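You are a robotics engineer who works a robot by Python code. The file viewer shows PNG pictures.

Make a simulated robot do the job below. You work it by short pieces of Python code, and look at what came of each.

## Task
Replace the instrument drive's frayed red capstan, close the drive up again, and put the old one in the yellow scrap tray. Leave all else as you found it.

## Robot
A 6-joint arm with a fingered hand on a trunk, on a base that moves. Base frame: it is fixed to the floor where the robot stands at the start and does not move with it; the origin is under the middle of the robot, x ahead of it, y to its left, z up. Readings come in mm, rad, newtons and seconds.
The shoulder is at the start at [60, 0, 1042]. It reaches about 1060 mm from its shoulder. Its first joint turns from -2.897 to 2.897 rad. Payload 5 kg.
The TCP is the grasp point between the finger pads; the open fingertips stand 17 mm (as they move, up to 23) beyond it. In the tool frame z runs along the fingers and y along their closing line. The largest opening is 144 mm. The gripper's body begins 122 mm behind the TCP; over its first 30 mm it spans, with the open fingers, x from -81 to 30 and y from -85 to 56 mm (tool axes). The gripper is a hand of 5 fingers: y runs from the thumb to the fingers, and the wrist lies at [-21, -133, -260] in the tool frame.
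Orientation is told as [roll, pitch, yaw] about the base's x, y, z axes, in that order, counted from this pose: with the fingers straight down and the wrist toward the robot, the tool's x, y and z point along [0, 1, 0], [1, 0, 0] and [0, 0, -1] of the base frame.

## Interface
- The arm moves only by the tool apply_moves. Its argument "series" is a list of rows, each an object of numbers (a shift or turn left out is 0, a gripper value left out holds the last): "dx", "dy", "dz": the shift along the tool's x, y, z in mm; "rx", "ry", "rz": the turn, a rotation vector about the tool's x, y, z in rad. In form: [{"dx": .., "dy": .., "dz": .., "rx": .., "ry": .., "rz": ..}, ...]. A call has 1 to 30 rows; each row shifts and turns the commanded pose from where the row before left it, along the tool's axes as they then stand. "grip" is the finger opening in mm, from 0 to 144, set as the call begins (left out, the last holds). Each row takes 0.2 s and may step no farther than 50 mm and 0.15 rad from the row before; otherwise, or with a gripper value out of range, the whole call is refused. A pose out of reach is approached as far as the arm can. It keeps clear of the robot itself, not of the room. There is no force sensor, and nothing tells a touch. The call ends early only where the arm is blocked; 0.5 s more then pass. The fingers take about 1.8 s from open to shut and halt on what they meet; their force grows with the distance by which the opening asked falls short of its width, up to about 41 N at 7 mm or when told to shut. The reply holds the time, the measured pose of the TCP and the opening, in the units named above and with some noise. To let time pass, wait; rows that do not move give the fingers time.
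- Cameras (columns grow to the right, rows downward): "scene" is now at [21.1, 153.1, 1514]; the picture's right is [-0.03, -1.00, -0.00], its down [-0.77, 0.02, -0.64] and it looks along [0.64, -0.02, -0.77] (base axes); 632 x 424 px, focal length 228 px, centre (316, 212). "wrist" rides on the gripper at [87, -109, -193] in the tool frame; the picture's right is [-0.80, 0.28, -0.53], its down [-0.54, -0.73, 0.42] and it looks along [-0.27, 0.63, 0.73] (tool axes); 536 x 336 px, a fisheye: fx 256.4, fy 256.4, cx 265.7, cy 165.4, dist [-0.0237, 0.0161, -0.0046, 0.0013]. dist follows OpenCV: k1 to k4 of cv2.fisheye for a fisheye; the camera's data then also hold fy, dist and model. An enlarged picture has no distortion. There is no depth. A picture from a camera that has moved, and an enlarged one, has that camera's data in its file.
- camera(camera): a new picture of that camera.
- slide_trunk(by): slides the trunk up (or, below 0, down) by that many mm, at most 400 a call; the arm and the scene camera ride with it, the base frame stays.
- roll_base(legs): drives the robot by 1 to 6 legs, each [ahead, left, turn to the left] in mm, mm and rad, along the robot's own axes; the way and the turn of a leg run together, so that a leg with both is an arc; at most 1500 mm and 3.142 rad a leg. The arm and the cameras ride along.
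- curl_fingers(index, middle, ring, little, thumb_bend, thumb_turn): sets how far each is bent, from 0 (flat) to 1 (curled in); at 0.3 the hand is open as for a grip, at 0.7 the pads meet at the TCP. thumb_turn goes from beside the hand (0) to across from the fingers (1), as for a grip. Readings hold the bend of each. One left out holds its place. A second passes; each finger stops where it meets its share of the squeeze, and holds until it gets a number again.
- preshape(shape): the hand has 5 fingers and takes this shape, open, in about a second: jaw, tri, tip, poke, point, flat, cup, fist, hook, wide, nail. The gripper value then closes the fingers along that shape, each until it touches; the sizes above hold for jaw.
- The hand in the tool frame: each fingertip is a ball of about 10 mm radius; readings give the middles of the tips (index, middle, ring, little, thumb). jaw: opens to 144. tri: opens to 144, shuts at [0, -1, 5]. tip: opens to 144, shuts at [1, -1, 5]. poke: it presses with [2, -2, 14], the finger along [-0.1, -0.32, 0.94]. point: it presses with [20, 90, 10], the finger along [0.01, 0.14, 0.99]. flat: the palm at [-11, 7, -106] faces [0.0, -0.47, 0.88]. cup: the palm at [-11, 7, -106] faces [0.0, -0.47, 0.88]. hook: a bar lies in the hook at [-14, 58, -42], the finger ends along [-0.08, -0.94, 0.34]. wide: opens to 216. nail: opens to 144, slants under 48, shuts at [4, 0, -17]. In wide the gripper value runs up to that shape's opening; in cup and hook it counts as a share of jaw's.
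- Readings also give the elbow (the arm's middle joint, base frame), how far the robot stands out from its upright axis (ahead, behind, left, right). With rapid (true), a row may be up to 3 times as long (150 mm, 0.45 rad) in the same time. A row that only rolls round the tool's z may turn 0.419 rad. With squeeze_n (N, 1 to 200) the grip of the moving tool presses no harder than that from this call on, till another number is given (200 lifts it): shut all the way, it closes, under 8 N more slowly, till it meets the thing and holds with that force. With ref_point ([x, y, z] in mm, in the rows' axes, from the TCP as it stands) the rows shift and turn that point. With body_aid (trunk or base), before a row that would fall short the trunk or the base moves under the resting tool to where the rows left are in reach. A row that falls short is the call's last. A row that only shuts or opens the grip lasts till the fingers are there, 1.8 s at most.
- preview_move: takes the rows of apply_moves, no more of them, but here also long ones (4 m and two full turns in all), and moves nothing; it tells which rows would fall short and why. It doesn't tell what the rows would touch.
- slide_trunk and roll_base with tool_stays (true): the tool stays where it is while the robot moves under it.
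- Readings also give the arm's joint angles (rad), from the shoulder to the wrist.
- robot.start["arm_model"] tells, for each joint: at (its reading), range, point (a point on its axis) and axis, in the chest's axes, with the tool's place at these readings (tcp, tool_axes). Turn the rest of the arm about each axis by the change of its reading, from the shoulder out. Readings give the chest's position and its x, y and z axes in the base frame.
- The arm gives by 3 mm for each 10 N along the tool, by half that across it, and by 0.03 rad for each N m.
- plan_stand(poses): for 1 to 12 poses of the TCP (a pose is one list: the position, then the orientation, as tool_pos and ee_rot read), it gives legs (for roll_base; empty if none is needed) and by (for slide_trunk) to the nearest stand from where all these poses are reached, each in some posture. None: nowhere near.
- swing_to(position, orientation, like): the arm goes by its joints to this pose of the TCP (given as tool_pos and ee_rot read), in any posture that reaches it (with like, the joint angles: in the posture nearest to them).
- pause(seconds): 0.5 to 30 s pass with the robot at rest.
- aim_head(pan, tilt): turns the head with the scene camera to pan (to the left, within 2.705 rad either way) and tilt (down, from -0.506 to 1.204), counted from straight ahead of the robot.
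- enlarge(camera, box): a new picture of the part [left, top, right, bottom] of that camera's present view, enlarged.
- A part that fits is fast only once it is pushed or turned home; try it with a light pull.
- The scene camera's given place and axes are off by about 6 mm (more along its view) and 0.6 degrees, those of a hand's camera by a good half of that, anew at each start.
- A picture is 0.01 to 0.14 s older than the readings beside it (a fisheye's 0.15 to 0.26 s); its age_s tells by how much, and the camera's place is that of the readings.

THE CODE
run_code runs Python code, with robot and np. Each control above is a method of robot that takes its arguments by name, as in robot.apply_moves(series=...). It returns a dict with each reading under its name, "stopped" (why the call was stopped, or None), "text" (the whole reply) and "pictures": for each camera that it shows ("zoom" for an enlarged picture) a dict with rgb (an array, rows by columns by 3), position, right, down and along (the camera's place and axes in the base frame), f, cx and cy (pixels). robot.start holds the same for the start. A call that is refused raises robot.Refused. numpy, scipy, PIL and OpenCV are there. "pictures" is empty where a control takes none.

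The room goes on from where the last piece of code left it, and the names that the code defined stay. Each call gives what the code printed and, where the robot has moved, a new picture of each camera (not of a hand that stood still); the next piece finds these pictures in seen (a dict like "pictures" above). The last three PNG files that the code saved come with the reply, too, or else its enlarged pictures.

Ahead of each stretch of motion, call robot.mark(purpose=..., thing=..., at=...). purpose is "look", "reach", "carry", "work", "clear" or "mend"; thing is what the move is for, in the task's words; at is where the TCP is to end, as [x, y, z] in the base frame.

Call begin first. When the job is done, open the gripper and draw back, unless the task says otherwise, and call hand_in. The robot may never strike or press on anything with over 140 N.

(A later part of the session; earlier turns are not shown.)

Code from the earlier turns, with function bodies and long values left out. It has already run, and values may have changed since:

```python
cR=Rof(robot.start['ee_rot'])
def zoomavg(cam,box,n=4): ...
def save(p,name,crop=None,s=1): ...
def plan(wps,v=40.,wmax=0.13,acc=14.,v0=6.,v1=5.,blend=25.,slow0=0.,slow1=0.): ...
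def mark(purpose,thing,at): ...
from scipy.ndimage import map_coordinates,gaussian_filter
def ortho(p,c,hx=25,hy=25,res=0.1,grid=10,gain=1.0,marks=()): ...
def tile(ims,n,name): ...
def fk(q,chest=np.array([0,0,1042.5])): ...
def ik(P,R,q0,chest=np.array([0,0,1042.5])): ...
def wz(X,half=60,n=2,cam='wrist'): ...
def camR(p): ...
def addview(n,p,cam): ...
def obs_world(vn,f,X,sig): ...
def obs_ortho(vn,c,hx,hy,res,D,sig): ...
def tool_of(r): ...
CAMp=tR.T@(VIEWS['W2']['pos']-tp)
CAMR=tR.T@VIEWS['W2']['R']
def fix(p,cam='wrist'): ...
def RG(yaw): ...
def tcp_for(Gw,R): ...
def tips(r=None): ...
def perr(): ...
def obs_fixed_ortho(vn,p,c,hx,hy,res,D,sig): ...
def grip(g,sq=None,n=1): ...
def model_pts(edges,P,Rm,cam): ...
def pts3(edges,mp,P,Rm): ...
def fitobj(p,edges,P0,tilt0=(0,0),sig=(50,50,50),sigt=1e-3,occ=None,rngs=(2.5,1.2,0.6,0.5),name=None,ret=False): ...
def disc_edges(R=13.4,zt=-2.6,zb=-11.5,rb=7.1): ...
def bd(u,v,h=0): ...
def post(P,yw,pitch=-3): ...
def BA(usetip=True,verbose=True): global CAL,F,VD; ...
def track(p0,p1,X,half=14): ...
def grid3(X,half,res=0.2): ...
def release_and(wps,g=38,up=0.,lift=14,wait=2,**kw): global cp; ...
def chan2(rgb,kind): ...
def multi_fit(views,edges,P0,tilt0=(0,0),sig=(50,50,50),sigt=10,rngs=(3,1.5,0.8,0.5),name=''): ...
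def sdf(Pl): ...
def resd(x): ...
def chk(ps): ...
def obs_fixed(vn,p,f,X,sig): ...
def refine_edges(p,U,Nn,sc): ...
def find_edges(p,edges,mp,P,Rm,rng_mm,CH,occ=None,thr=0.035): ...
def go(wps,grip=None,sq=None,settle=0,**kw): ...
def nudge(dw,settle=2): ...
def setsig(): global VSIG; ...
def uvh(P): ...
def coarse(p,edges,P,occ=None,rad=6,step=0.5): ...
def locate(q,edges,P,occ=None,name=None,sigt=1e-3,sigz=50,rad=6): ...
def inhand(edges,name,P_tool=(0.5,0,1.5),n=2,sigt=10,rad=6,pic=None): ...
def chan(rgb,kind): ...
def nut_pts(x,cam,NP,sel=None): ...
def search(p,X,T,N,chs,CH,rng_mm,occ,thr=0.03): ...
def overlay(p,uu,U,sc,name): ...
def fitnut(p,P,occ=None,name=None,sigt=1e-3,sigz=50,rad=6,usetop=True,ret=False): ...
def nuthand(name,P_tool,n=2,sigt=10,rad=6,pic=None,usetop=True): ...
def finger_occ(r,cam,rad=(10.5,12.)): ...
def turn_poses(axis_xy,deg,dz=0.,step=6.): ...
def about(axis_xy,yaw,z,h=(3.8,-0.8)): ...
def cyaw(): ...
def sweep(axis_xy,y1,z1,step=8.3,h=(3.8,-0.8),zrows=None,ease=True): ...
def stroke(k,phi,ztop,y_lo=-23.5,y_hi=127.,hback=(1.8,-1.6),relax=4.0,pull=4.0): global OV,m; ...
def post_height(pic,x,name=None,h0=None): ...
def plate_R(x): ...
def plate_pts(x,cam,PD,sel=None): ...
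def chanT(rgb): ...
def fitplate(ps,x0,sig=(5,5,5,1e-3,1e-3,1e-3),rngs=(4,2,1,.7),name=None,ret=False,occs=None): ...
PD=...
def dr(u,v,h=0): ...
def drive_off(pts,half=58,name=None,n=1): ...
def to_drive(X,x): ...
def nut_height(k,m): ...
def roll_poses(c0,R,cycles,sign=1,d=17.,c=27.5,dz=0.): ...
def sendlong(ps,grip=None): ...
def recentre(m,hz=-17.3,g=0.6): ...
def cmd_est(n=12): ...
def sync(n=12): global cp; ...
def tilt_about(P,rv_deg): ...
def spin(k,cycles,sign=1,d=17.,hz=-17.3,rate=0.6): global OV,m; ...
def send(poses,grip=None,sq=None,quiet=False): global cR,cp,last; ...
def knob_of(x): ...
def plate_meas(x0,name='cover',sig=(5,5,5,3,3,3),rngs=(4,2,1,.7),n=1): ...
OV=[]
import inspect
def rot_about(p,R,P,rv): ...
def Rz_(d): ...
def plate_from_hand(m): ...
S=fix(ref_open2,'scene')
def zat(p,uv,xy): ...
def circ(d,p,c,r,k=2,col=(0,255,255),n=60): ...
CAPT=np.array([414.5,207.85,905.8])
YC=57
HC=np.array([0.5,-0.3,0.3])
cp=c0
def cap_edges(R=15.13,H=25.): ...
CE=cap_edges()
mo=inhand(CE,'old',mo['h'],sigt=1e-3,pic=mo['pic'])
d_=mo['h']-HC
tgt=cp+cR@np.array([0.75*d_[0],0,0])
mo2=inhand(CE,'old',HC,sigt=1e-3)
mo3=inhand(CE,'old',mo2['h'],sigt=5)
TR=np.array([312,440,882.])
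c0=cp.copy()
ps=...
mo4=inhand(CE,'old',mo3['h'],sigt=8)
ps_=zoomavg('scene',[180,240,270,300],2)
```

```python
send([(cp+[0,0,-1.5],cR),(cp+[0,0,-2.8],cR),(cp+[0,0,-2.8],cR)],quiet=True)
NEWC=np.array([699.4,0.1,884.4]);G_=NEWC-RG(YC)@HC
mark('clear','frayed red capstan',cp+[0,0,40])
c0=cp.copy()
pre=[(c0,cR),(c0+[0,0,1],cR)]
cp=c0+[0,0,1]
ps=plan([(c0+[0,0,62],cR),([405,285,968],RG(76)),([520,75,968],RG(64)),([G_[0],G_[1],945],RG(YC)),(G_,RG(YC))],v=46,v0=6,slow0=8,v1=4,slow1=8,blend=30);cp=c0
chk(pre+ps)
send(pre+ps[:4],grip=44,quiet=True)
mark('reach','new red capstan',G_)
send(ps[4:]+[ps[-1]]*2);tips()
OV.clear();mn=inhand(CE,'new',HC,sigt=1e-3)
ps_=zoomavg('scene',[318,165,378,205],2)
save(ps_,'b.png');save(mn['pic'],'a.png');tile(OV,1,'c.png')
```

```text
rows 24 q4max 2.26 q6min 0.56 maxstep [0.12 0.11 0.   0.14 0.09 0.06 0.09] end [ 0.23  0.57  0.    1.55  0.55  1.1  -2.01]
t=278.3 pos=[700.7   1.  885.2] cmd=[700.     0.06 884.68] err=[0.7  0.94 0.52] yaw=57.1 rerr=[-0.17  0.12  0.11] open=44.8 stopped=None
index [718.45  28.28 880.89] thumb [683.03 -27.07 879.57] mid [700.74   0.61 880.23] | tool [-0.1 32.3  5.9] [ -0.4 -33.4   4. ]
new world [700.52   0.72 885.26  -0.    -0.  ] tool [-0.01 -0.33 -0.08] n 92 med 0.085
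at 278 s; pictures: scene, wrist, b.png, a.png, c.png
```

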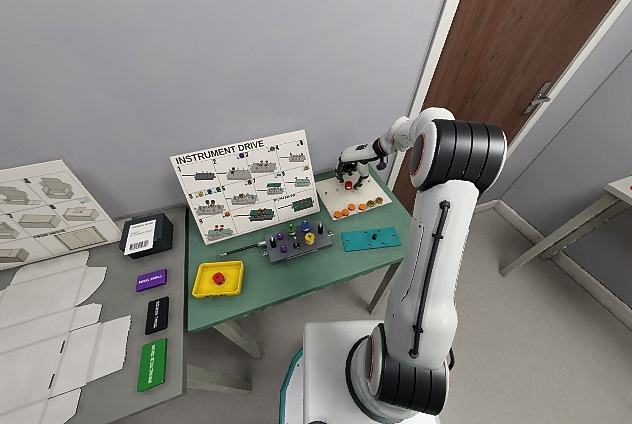

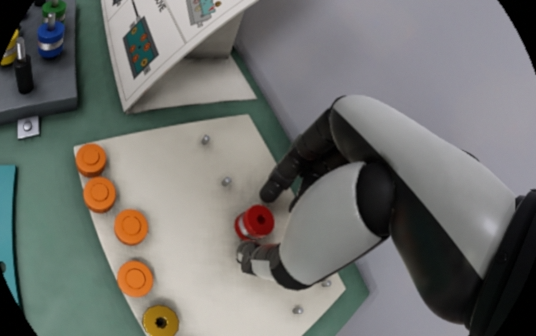

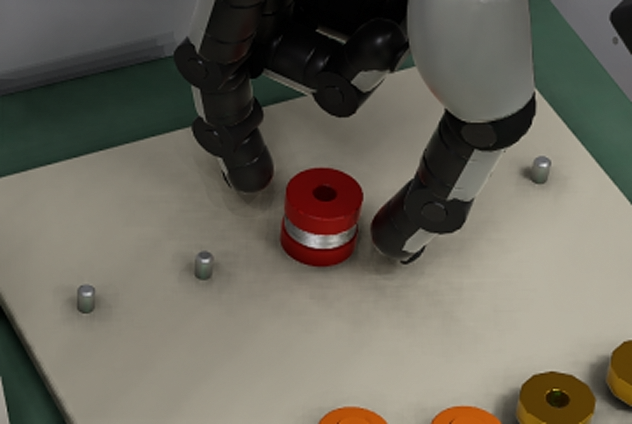

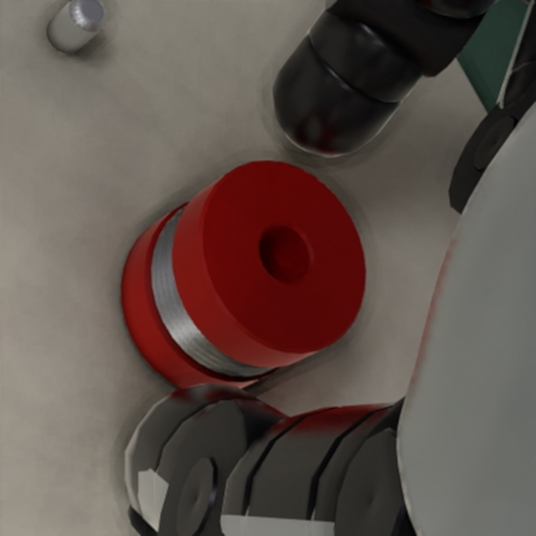

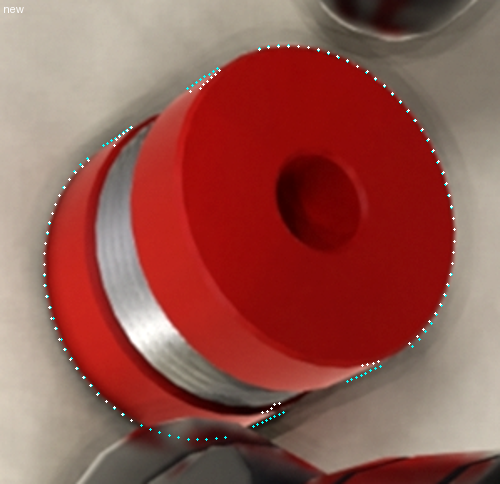

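```python
ref_bare=zoomavg('scene',[274,220,322,252],6);save(ref_bare,'b.png',s=1.5)
send([(cp+cR@np.array([-0.3,0,0]),cR)],grip=0,sq=11);tips()
mark('carry','new red capstan',[415,208,906])
send([(cp+[0,0,z],cR) for z in (2,5,9,14,20,20,20)]);tips()
OV.clear();mn2=inhand(CE,'new',[0,0,-1],sigt=8)
save(mn2['pic'],'a.png');tile(OV,1,'c.png')
```

```text
t=280.0 pos=[700.5  -0.4 885.1] cmd=[700.25  -0.1  884.68] err=[ 0.25 -0.3   0.42] yaw=57.1 rerr=[-0.17  0.12  0.11] open=25.9 stopped=None
index [710.8   17.02 881.09] thumb [687.33 -20.23 880.53] mid [699.07  -1.61 880.81] | tool [ 0.8 20.   5. ] [  0.3 -24.    3.4]
t=281.6 pos=[700.8   0.3 904.9] cmd=[700.28  -0.06 904.71] err=[0.52 0.36 0.19] yaw=57.1 rerr=[-0.17  0.12  0.11] open=25.5 stopped=None
index [711.1   17.72 900.89] thumb [687.63 -19.53 900.33] mid [699.37  -0.91 900.61] | tool [ 0.8 20.   5. ] [  0.3 -24.    3.4]
new world [700.3    0.27 903.11   0.27  -0.41] tool [ 0.4  -0.39  1.77] n 73 med 0.070
at 282 s; pictures: scene, wrist, b.png, a.png, c.png
```

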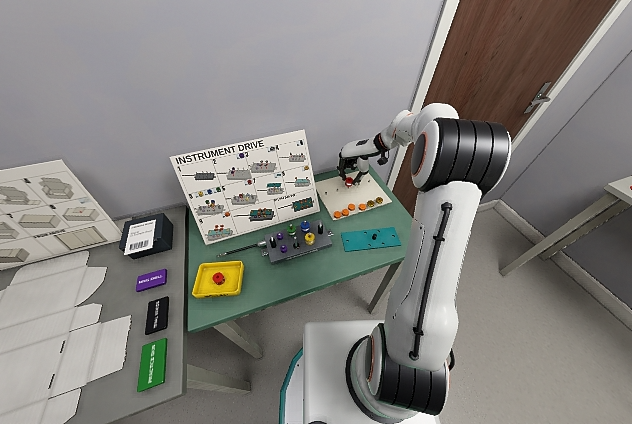

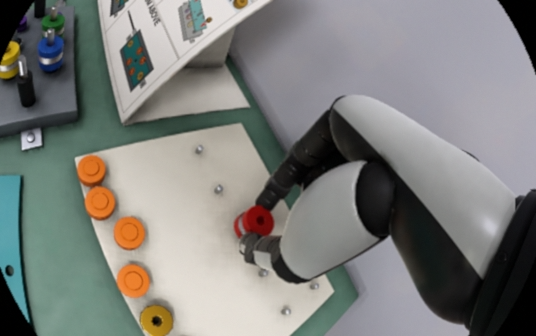

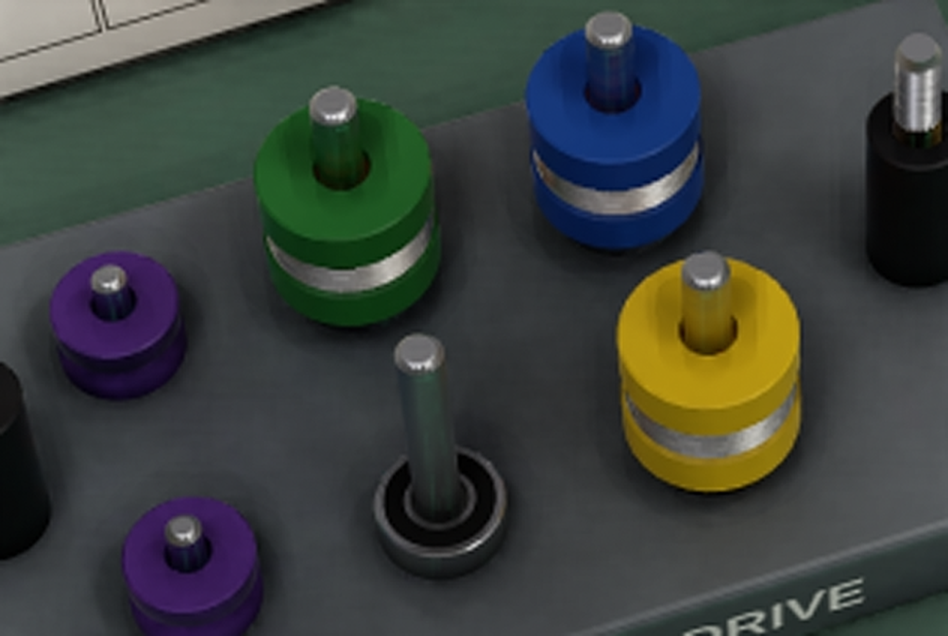

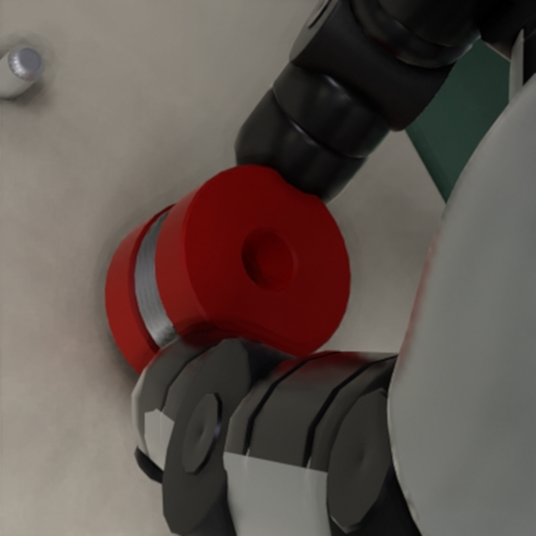

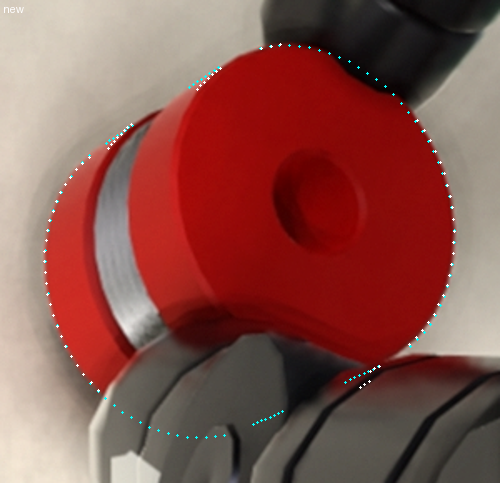

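```python
hn=np.array([0.6,-0.6,1.0])
G_=np.array([414.5,207.85,955.5])-cR@hn
ps=plan([(cp+[-25,10,45],cR),([535,90,972],cR),([G_[0],G_[1],972],cR),(G_,cR)],v=36,v0=8,v1=4,slow1=3,acc=10,blend=25);chk(ps)
send(ps+[ps[-1]]*2);tips()
OV.clear();mn3=inhand(CE,'new',mn2['h'],sigt=8)
ps_=zoomavg('scene',[268,206,328,246],3);Sx_=fix(ps_,'scene')
xs_,info=fitobj(Sx_,CE,mn3['x'][:3],sig=(50,50,.3),name='scene',occ=finger_occ(last,Sx_['position']));print(xs_,info)
save(ps_,'b.png',s=1.5);save(wz(CAPT+[0,0,15],60,2),'a.png');tile(OV,2,'c.png')
```

```text
rows 15 q4max 2.43 q6min 0.74 maxstep [0.08 0.09 0.   0.11 0.03 0.05 0.09] end [-0.24 -0.3   0.    2.43  0.64  0.74 -1.53]
t=285.1 pos=[415.8 207.4 955.9] cmd=[415.28 207.96 956.53] err=[ 0.52 -0.56 -0.63] yaw=57.2 rerr=[-0.01 -0.05  0.17] open=24.3 stopped=None
index [425.99 225.21 950.98] thumb [402.37 188.05 950.44] mid [414.18 206.63 950.71] | tool [ 1.1 20.2  6. ] [  0.8 -23.8   4.2]
new world [413.91 207.96 956.17  -0.32   0.25] tool [ 1.89 -0.54 -0.3 ] n 78 med 0.081
[414.   206.03 956.     0.    -0.  ] {'n': 80, 'med': np.float64(0.04871872464345023)}
at 285 s; pictures: scene, wrist, b.png, a.png, c.png
```

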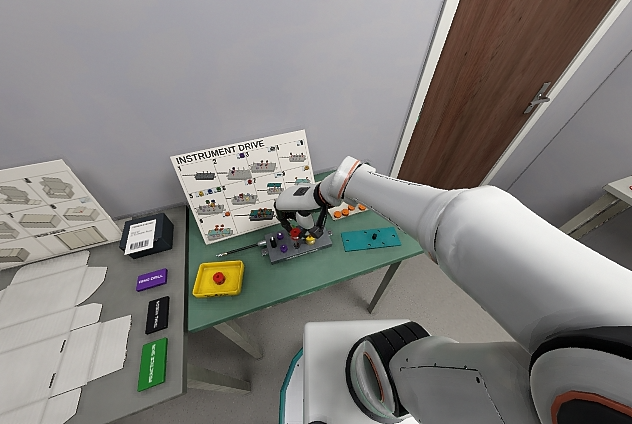

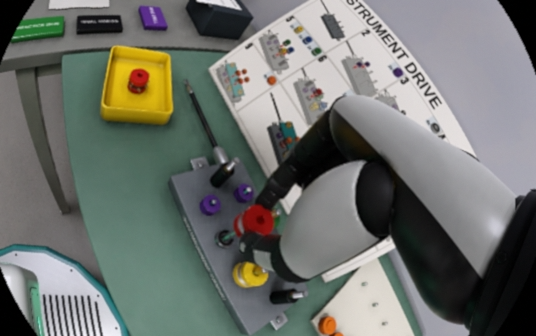

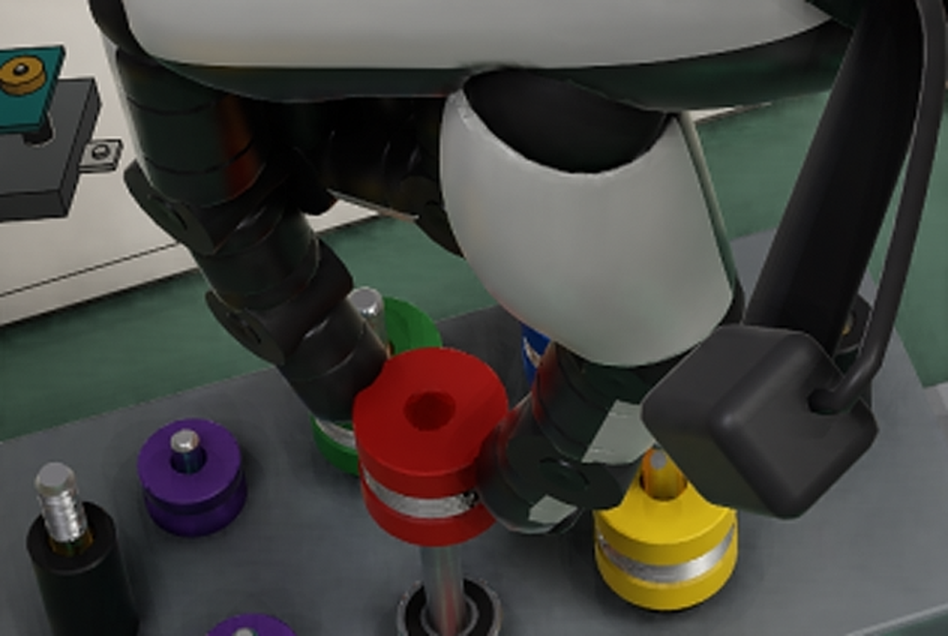

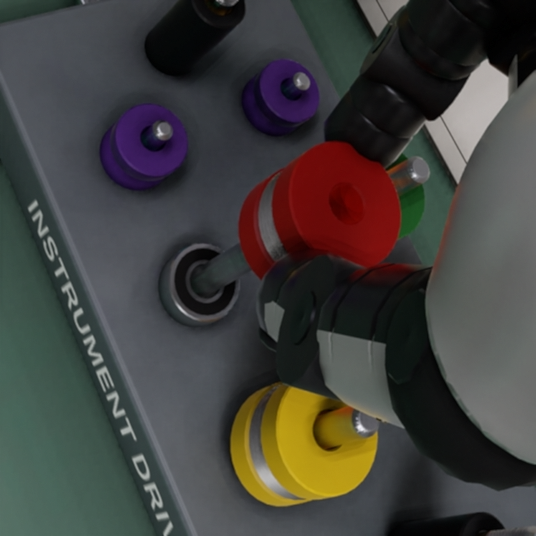

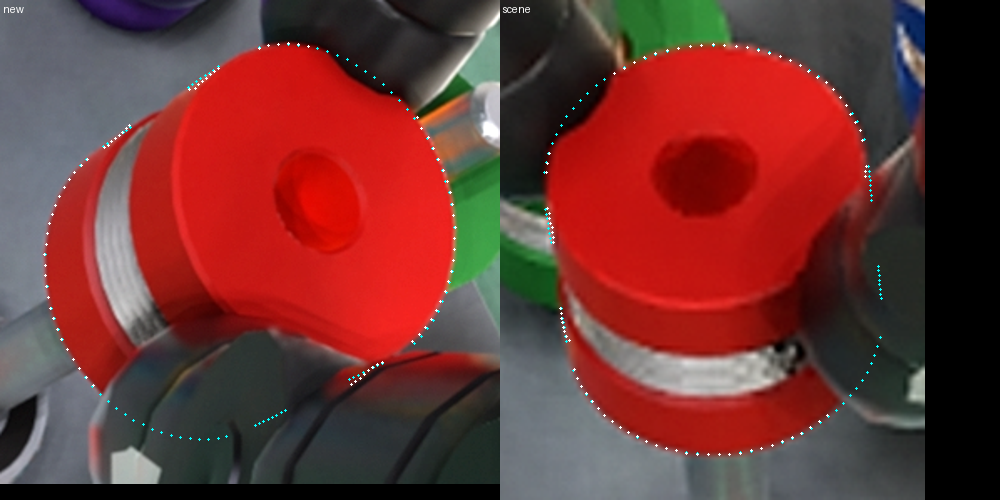

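```python
_chan2=chan
def chan(rgb,kind):
    if kind in('pur','grn','blu'):
        a=gaussian_filter(rgb.astype(float),(0.8,0.8,0));r,g,b=a[...,0],a[...,1],a[...,2];s=r+g+b+25
        return {'pur':(b+r-2*g)/s*1.2,'grn':(2*g-r-b)/s,'blu':(2*b-r-g)/s}[kind]
    return _chan2(rgb,kind)
def cyl(R,H,ch): return [('far',R,-0.5,ch),('near',R,-H+0.5,ch),('side',R,(-1.5,-H*.28),ch),('side',R,(-H*.72,-H+1.5),ch)]
REFO={'yel':(cyl(15.13,25,'yel'),np.array([F['NR'][0],F['NR'][1],905.8])),
      'pN':(cyl(11.1,12,'pur'),np.array([401.8,247.85,886.])),'pF':(cyl(11.1,12,'pur'),np.array([451.4,263.5,886.]))}
OV.clear()
for k_,(E_,P_) in REFO.items():
    x_,info=fitobj(S,E_,P_,sig=(50,50,.05),name=k_);print(k_,x_,info)
Sn_=fix(zoomavg('scene',[272,214,326,254],4),'scene')
for k_,(E_,P_) in REFO.items():
    x_,info=fitobj(Sn_,E_,P_,sig=(50,50,.05),name=k_);print(k_,x_,info)
xs_,info=fitobj(Sn_,CE,[414,207,956],sig=(50,50,.05),occ=finger_occ(last,Sn_['position']));print('red scene',xs_,info)
xs_,info=fitobj(Sn_,CE,[414,207,956],sig=(50,50,.05),sigt=5,occ=finger_occ(last,Sn_['position']));print('red scene',xs_,info)
Wn_=fix(wz(CAPT+[0,0,15],62,3))
for k_,(E_,P_) in REFO.items():
    x_,info=fitobj(Wn_,E_,P_,sig=(50,50,.05),name=k_,occ=finger_occ(last,Wn_['position']));print(k_,x_,info)
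for z in (955,956,957):
    xs_,info=fitobj(Wn_,CE,[414,207,z],sig=(50,50,.05),occ=finger_occ(last,Wn_['position']));print('red wrist',xs_,info)
tile(OV,3,'c.png')
```

```text
yel [429.23 162.06 905.8   -0.     0.  ] {'n': 107, 'med': np.float64(0.12389532487046319)}
pN [401.88 247.73 886.    -0.    -0.  ] {'n': 88, 'med': np.float64(0.13319769354212269)}
pF [450.48 263.21 886.    -0.    -0.  ] {'n': 99, 'med': np.float64(0.10438543790444152)}
yel [429.26 162.23 905.8    0.    -0.  ] {'n': 56, 'med': np.float64(0.06779579807447561)}
pN [401.21 247.65 886.     0.    -0.  ] {'n': 100, 'med': np.float64(0.14176128816764869)}
pF [450.51 263.28 886.    -0.    -0.  ] {'n': 109, 'med': np.float64(0.1330855045880311)}
red scene [413.79 206.09 956.    -0.    -0.  ] {'n': 80, 'med': np.float64(0.05148237181492561)}
red scene [413.72 206.11 956.    -0.05  -0.3 ] {'n': 80, 'med': np.float64(0.0504682841214272)}
yel [429.05 164.   905.8    0.     0.  ] {'n': 67, 'med': np.float64(0.04834498775877034)}
pN [401.58 249.43 886.    -0.    -0.  ] {'n': 107, 'med': np.float64(0.1738881829456435)}
pF [450.99 264.95 886.     0.    -0.  ] {'n': 106, 'med': np.float64(0.16654939334137397)}
red wrist [414.57 208.22 955.01   0.     0.  ] {'n': 73, 'med': np.float64(0.08884724244247878)}
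red wrist [413.99 208.01 956.    -0.    -0.  ] {'n': 76, 'med': np.float64(0.09348668537080591)}
red wrist [413.38 207.69 956.98  -0.    -0.  ] {'n': 80, 'med': np.float64(0.09189694693773304)}
at 285 s; pictures: c.png
```

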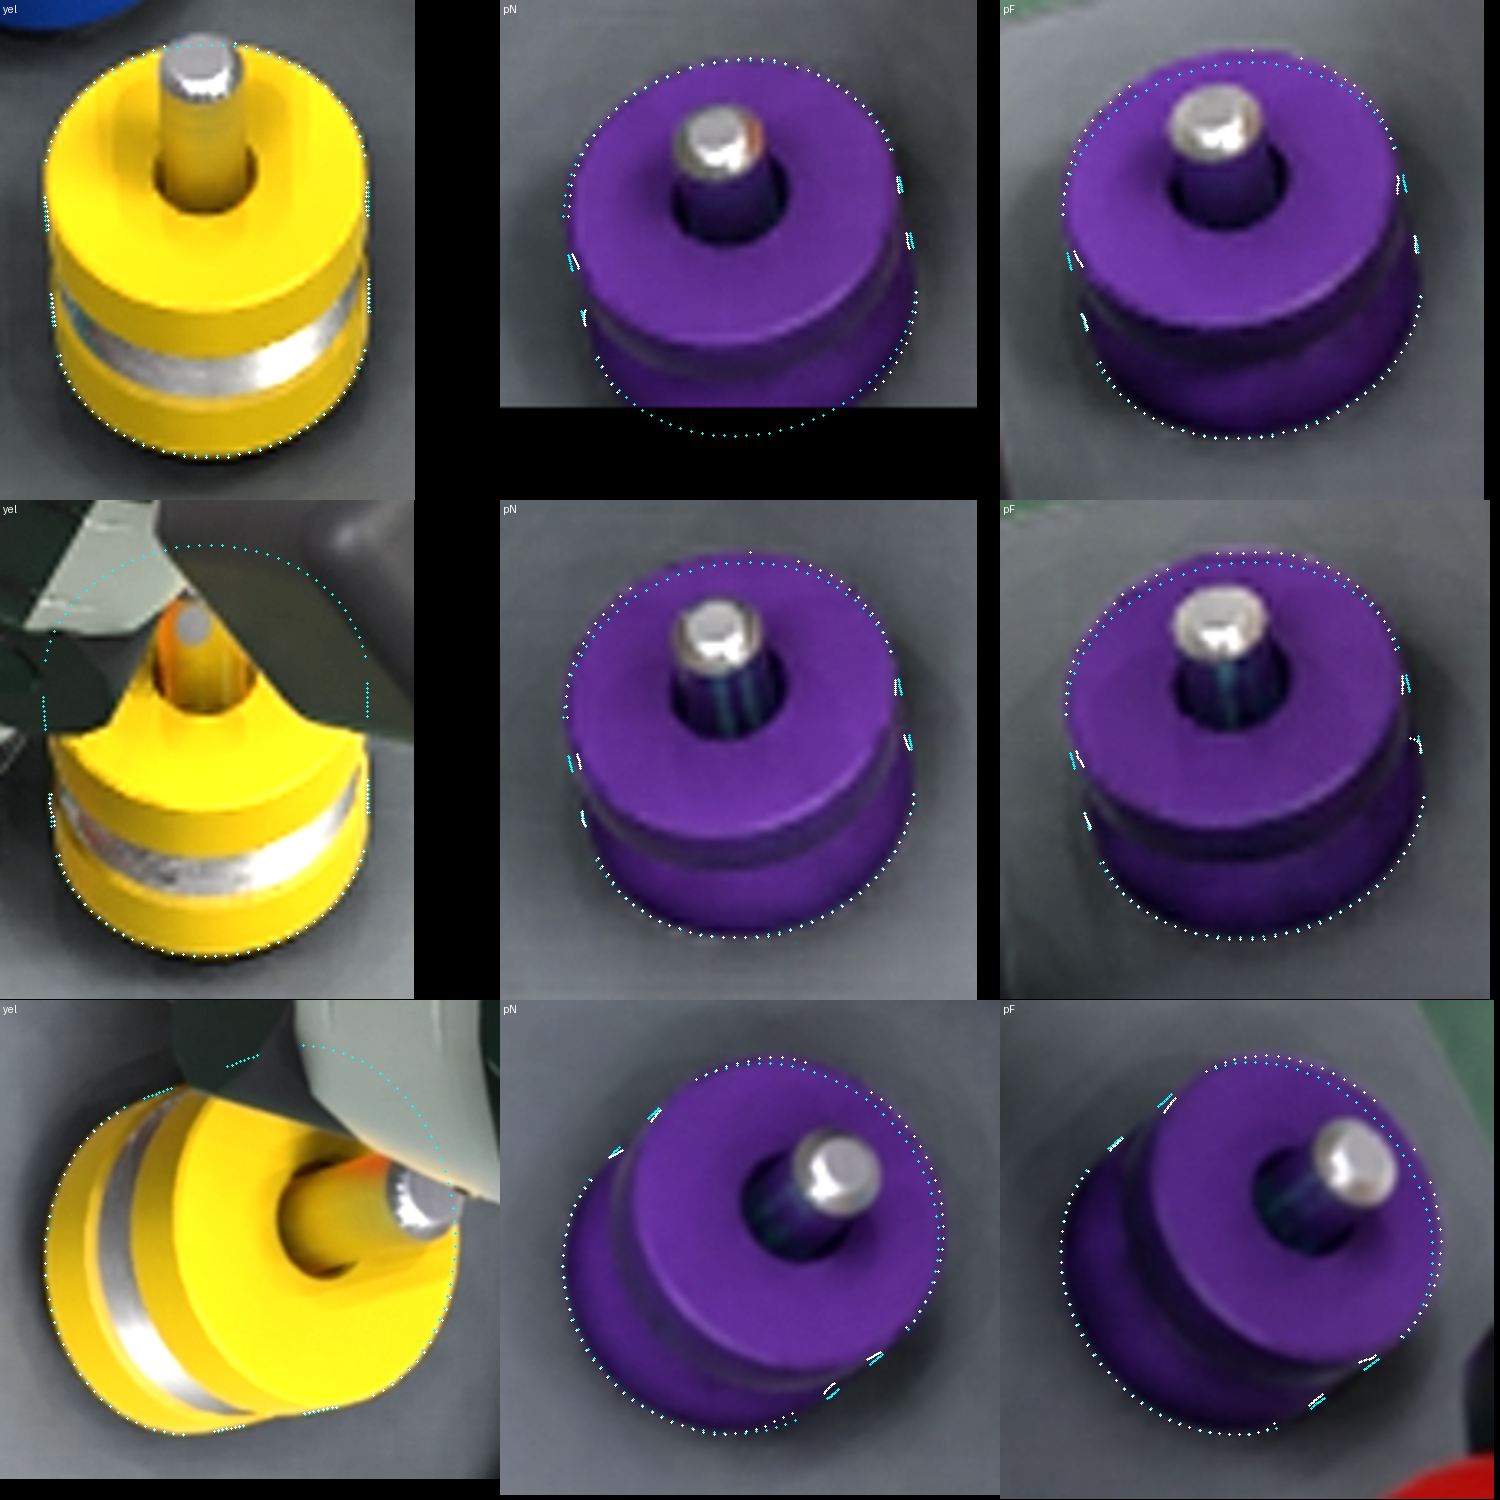

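```python
REFP={'yel':np.array([429.25,162.1,905.8]),'pN':np.array([401.2,247.6,886.]),'pF':np.array([450.5,263.25,886.])}
def cam_off(p,keys,wr=False):
    ds=[]
    for k_ in keys:
        x_,info=locate(p,REFO[k_][0],REFP[k_],occ=finger_occ(last,p['position']),sigz=.05,rad=3)
        if info['n']>35: ds.append(x_[:3]-REFP[k_])
    return np.mean(ds,0),np.array(ds)
def capoff(z,name=None):
    Sn_=fix(zoomavg('scene',[272,214,326,254],3),'scene');o1,d1=cam_off(Sn_,('yel','pN','pF'))
    x1,i1=locate(Sn_,CE,np.array([414.5,207.8,z])+o1,occ=finger_occ(last,Sn_['position']),sigz=.05,rad=3,sigt=5,name=name)
    Wn_=fix(wz(CAPT+[0,0,10],62,2));o2,d2=cam_off(Wn_,('yel','pN','pF'))
    x2,i2=locate(Wn_,CE,np.array([414.5,207.8,z])+o2,occ=finger_occ(last,Wn_['position']),sigz=.05,rad=3,sigt=5,name=name)
    print('scene',x1[:3]-o1,x1[3:],i1['n'],'wrist',x2[:3]-o2,x2[3:],i2['n'],'offs',o1,o2)
    return (x1[:3]-o1+x2[:3]-o2)/2,Sn_,Wn_
mark('work','new red capstan',[415.5,209.5,905])
d_=np.array([0.55,1.45,0])
send([(cp+d_*0.6+[0,0,-1.5],cR),(cp+d_+[0,0,-3],cR)]+[(cp+d_+[0,0,-4.5],cR)]*3)
OV.clear();c_,Sn_,Wn_=capoff(951.5,'red');tile(OV,2,'c.png')
```

```text
t=286.2 pos=[416.1 208.1 952.4] cmd=[415.87 209.41 952.01] err=[ 0.23 -1.31  0.39] yaw=57.2 rerr=[0.06 0.04 0.17] open=24.3 stopped=None
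scene [414.77 207.43 951.5 ] [-0.6   0.55] 79 wrist [414.15 207.8  951.48] [-0.3  -0.44] 75 offs [0.1  0.07 0.  ] [0.76 0.88 0.01]
at 286 s; pictures: scene, wrist, c.png
```

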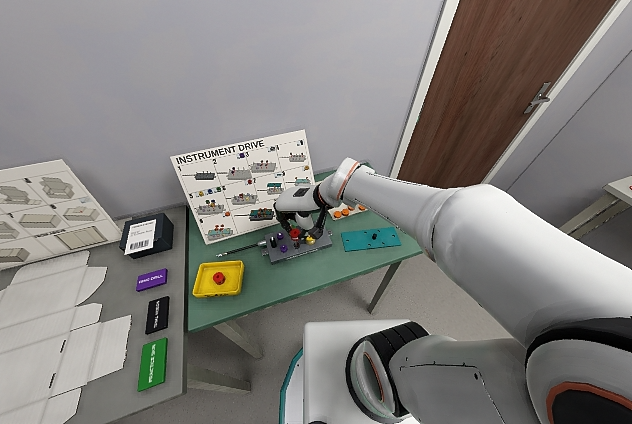

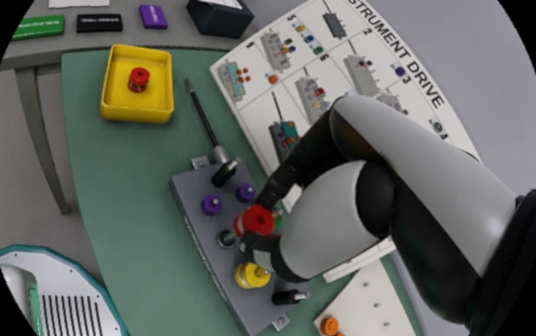

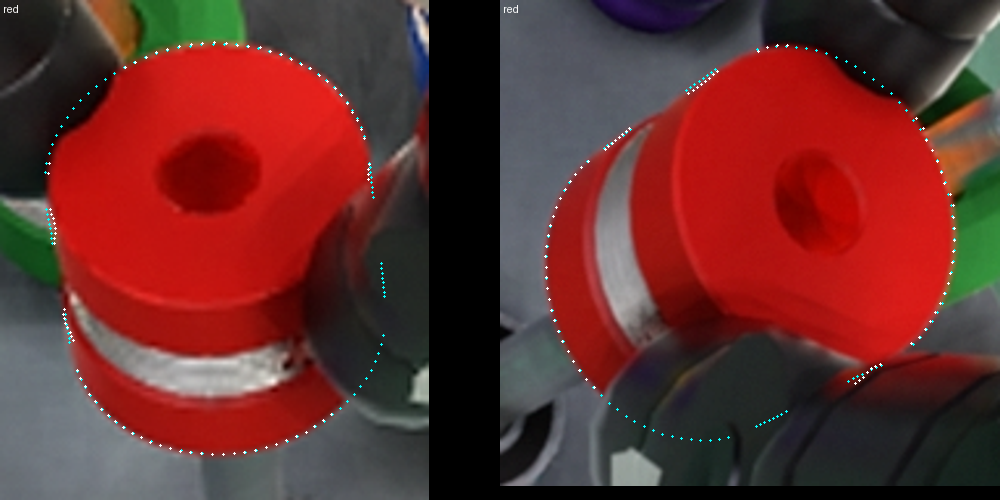

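```python
zs=[1.5,3,4.5,6.5,9,12.5,16.5,21,25.5,30,34,37.5,40,40,40]
send([(cp+[0,0.1,-z],cR) for z in zs]);tips()
OV.clear();c_,Sn_,Wn_=capoff(911.5,'red');mn4=inhand(CE,'new',mn3['h'],sigt=8);tile(OV,3,'c.png');save(Sn_,'b.png',s=1.5)
```

```text
t=289.3 pos=[414.4 208.6 911.8] cmd=[415.85 209.55 912.06] err=[-1.45 -0.95 -0.26] yaw=57.2 rerr=[-0.01 -0.05  0.17] open=23.7 stopped=None
index [424.59 226.41 906.88] thumb [401.24 188.01 906.2 ] mid [412.91 207.21 906.54] | tool [ 1.1 20.2  6. ] [ -0.1 -24.7   4.3]
scene [415.03 208.33 911.5 ] [-0.96  1.55] 78 wrist [415.26 209.22 911.53] [-1.8   2.41] 70 offs [ 0.02 -0.03  0.  ] [0.39 0.48 0.  ]
new world [414.34 208.98 912.9   -0.7    0.45] tool [ 0.25  0.34 -1.08] n 76 med 0.087
at 289 s; pictures: scene, wrist, c.png, b.png
```

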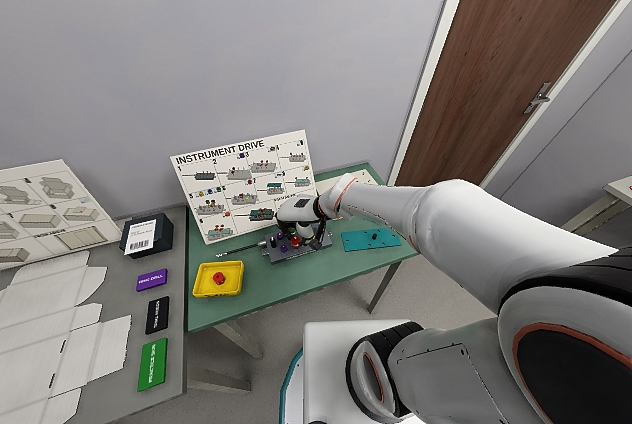

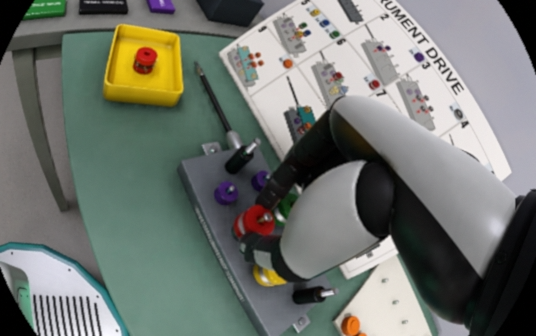

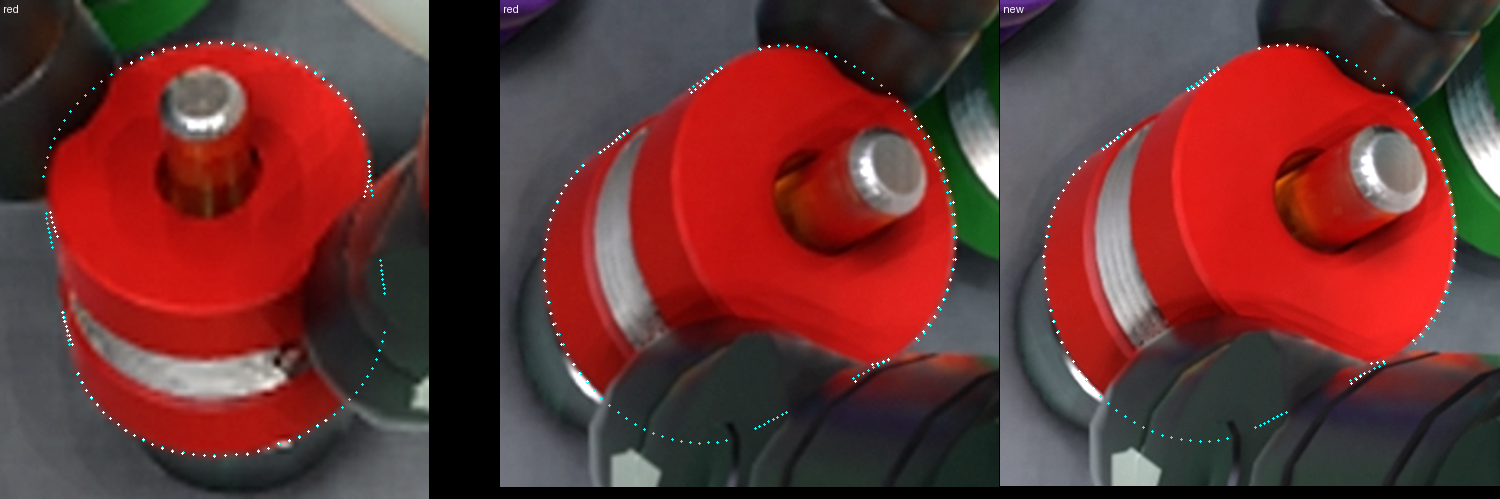

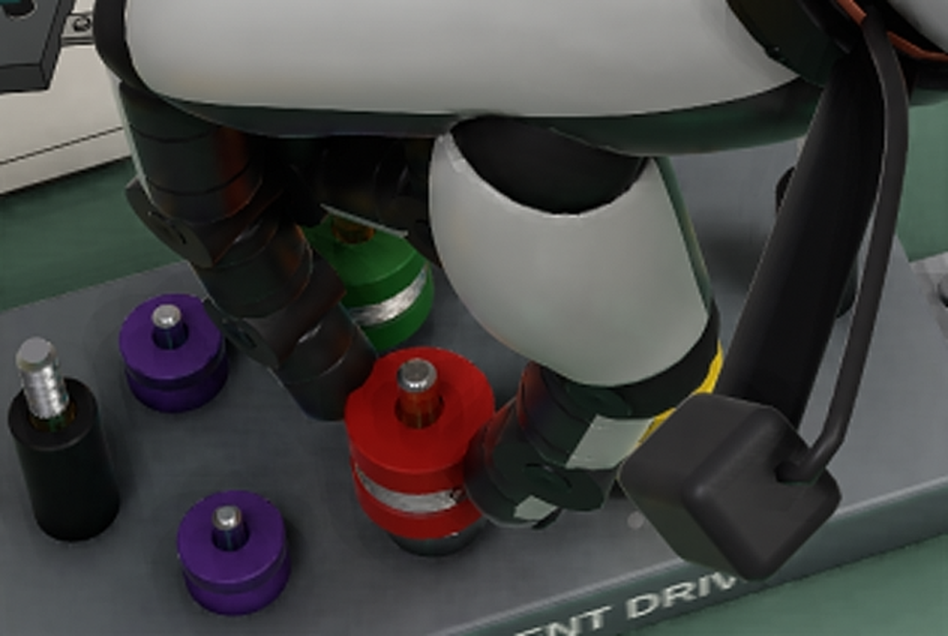

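```python
def capz(name=None):
    Sn_=fix(zoomavg('scene',[272,214,326,254],3),'scene');o1,d1=cam_off(Sn_,('yel','pN','pF'))
    x1,i1=fitobj(Sn_,CE,np.array([414.51,207.75,907])+o1,occ=finger_occ(last,Sn_['position']),sig=(.03,5,50),rngs=(3,1.5,1,.7),name=name)
    print('cap by scene (x fixed)',x1[:3]-o1,i1);return x1[2],Sn_
x_,i_=fitobj(S,CE,np.array([414.51,207.75,907]),sig=(.03,5,50),rngs=(3,1.5,1,.7));print('old ref',x_,i_)
zs=[2,4,6,7.5,9,10.5,11.5,11.5,11.5]
send([(cp+[-0.3,-0.4,-z],cR) for z in zs],grip=0,sq=20);tips()
OV.clear();z_,Sn_=capz('red');mn5=inhand(CE,'new',[0.5,0,-4],sigt=8);tile(OV,3,'c.png');save(Sn_,'b.png',s=1.5)
```

```text
old ref [414.51 207.72 906.1   -0.     0.  ] {'n': 107, 'med': np.float64(0.0949534015260033)}
t=291.2 pos=[415.1 208.7 905. ] cmd=[415.58 209.13 900.51] err=[-0.48 -0.43  4.49] yaw=57.0 rerr=[ 0.11 -0.19 -0.06] open=22.5 stopped=None
index [423.99 226.19 899.98] thumb [401.78 190.23 899.72] mid [412.89 208.21 899.85] | tool [ 2.1 19.2  6.1] [  1.1 -23.    4. ]
cap by scene (x fixed) [414.51 208.08 905.27] {'n': 68, 'med': np.float64(0.06792453148276154)}
new world [414.65 210.49 905.15  -2.2    3.1 ] tool [ 1.36  1.26 -0.08] n 69 med 0.052
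at 291 s; pictures: scene, wrist, c.png, b.png
```

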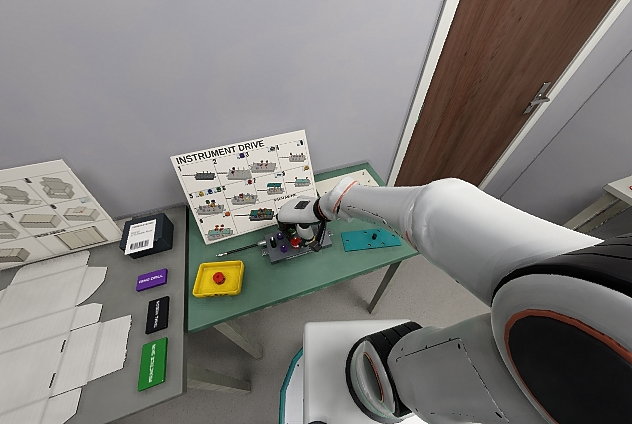

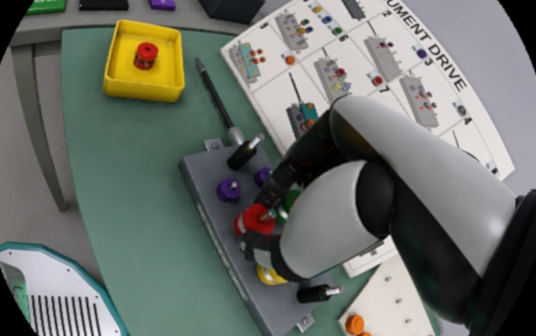

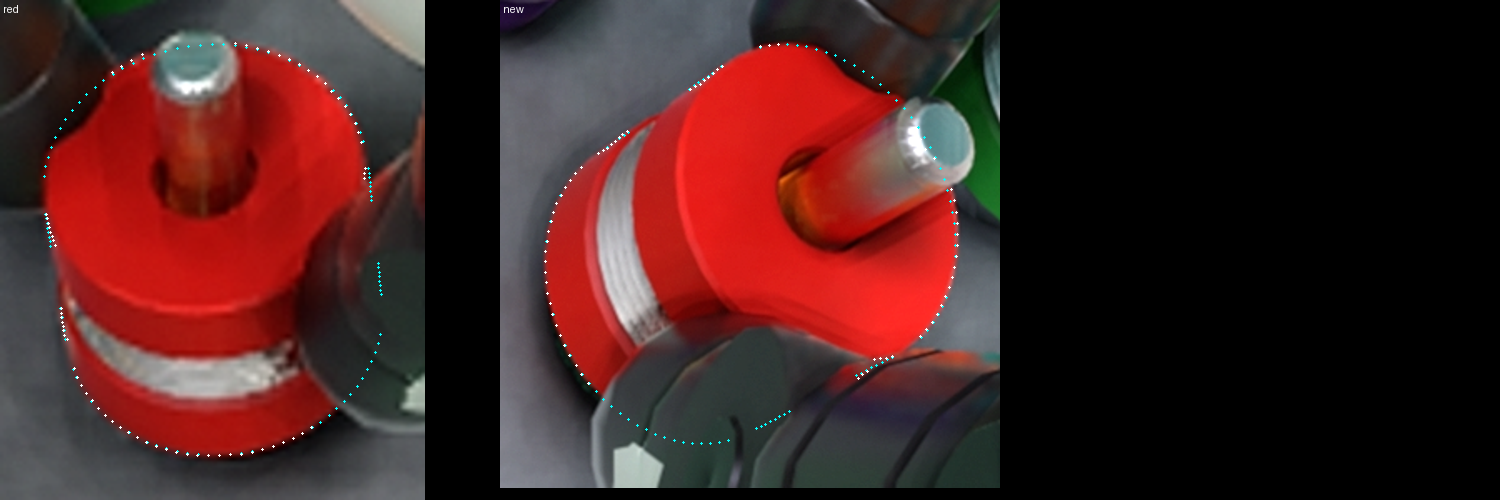

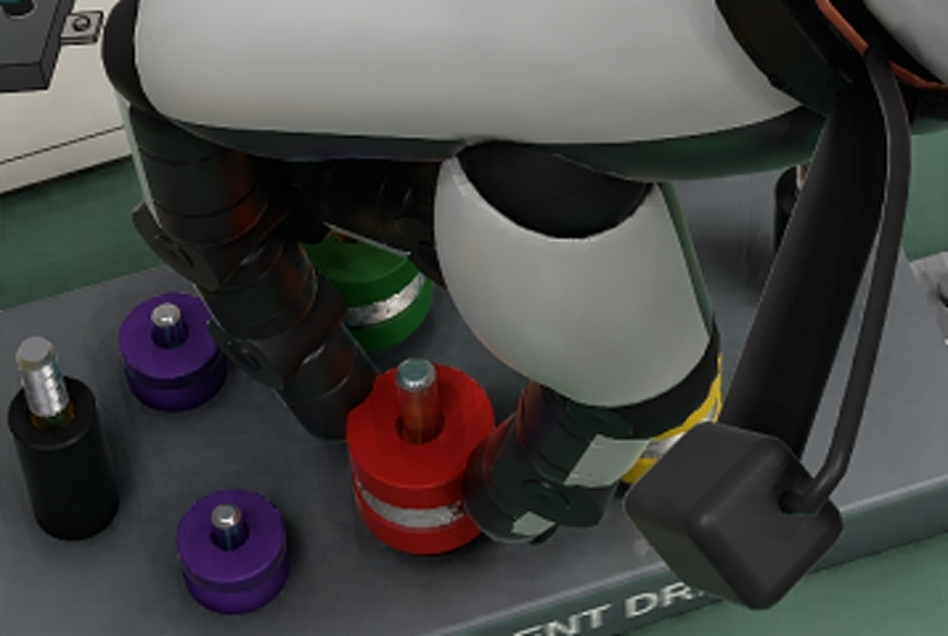

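```python
send([(np.array([cp[0]-0.2,cp[1]-0.4,z]),cR) for z in (903,905.5,907,908.3,908.3,908.3)]);tips()
OV.clear();z_,Sn_=capz('red');mn6=inhand(CE,'new',[0.5,0,0],sigt=8);tile(OV,3,'c.png');save(Sn_,'b.png',s=1.5)
```

```text
t=292.5 pos=[415.6 208.2 906.8] cmd=[415.44 208.73 908.3 ] err=[ 0.16 -0.53 -1.5 ] yaw=57.1 rerr=[-0.02  0.03  0.11] open=22.1 stopped=None
index [424.42 225.71 901.71] thumb [402.32 189.68 901.61] mid [413.37 207.7  901.66] | tool [ 2.1 19.2  6.1] [  1.1 -23.    4. ]
cap by scene (x fixed) [414.51 207.64 905.85] {'n': 70, 'med': np.float64(0.07284106294446352)}
new world [414.5  209.03 906.83  -1.52   2.15] tool [ 1.38  0.1  -0.03] n 66 med 0.060
at 293 s; pictures: scene, wrist, c.png, b.png
```

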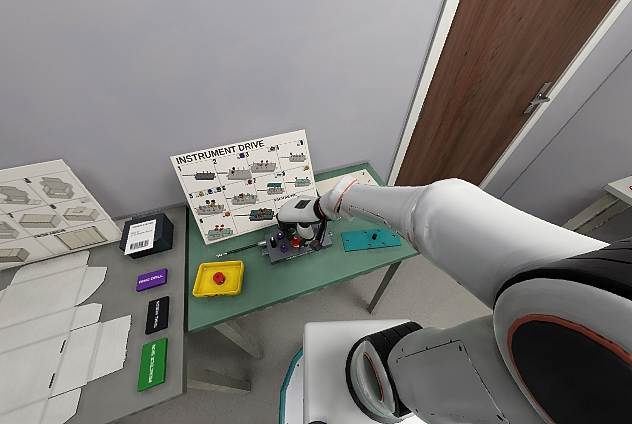

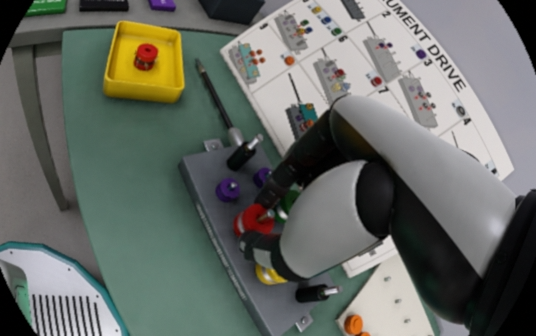

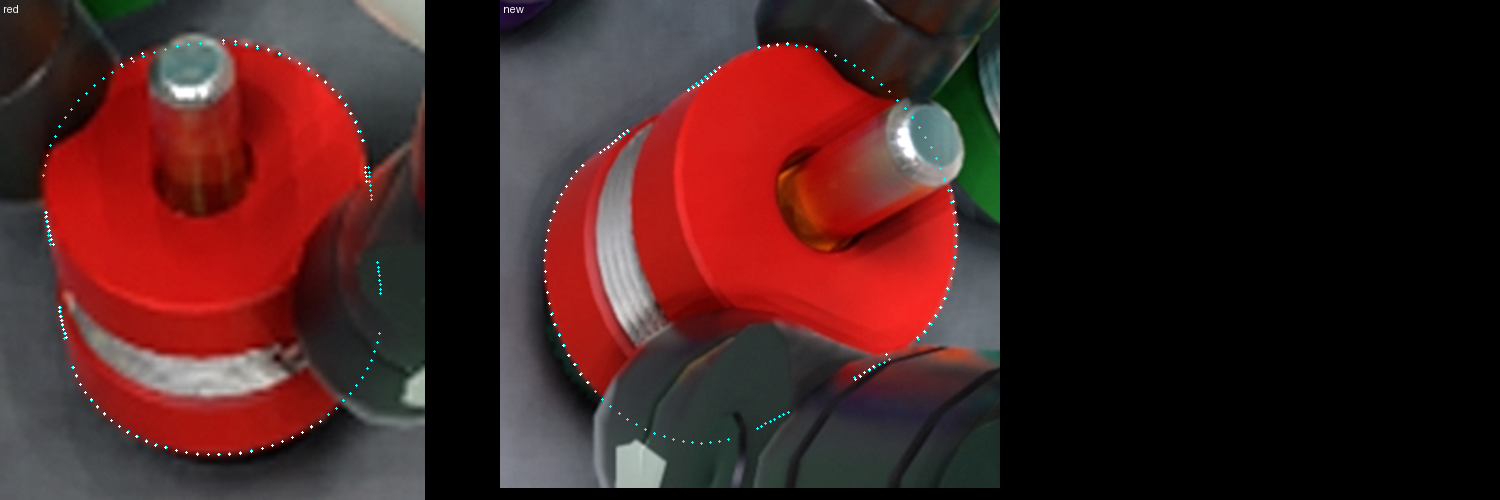

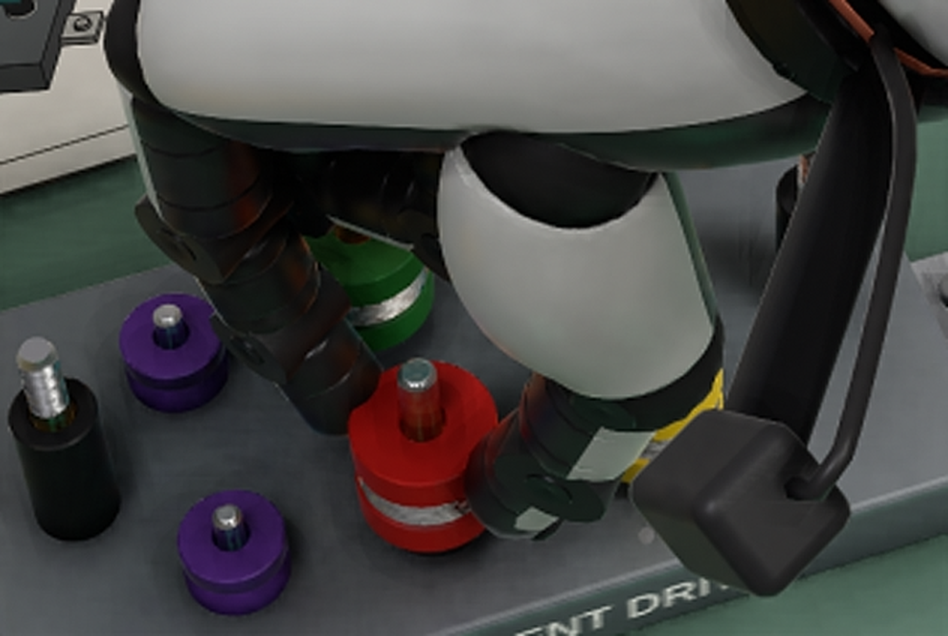

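```python
print(CAMp,CAMR)
tp,tR=tool_of(last)
for i in range(3):
    p=robot.camera(camera='wrist')['pictures']['wrist'];print(p['position'],tR.T@(np.array(p['position'])-tp),p.get('age_s'))
z=robot.enlarge(camera='wrist',box=[200,150,300,250])['pictures']['zoom'];print(z['position'])
print(seen['wrist']['position'])
print(tR.T@camR(p))
r=robot.preview_move(series=[{'dz':0.1}]);print(r['text'])
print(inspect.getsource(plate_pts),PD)
```

```text
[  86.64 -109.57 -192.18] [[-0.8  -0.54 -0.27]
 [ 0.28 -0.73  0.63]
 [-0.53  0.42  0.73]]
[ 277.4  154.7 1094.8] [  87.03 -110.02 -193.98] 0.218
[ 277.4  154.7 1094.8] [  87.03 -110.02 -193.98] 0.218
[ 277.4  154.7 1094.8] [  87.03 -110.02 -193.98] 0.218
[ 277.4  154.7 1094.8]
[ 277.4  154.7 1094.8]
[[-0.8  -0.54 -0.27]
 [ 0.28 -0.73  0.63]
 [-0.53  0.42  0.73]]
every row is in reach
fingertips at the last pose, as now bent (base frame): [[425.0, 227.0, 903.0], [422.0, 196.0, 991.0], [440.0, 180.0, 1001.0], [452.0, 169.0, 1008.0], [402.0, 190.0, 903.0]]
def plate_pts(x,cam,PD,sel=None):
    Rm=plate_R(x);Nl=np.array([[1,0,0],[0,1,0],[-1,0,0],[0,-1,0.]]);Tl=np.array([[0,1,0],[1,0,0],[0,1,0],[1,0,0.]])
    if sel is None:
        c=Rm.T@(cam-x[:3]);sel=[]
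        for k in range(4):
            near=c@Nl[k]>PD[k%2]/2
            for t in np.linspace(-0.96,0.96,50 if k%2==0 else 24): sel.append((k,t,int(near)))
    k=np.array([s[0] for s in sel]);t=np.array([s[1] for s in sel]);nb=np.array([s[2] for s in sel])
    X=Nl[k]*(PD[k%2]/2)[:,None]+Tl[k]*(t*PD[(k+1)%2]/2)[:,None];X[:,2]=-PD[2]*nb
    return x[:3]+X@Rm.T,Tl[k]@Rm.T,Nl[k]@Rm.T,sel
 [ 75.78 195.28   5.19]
at 293 s; pictures: scene, wrist, 1081_zoom.png
```

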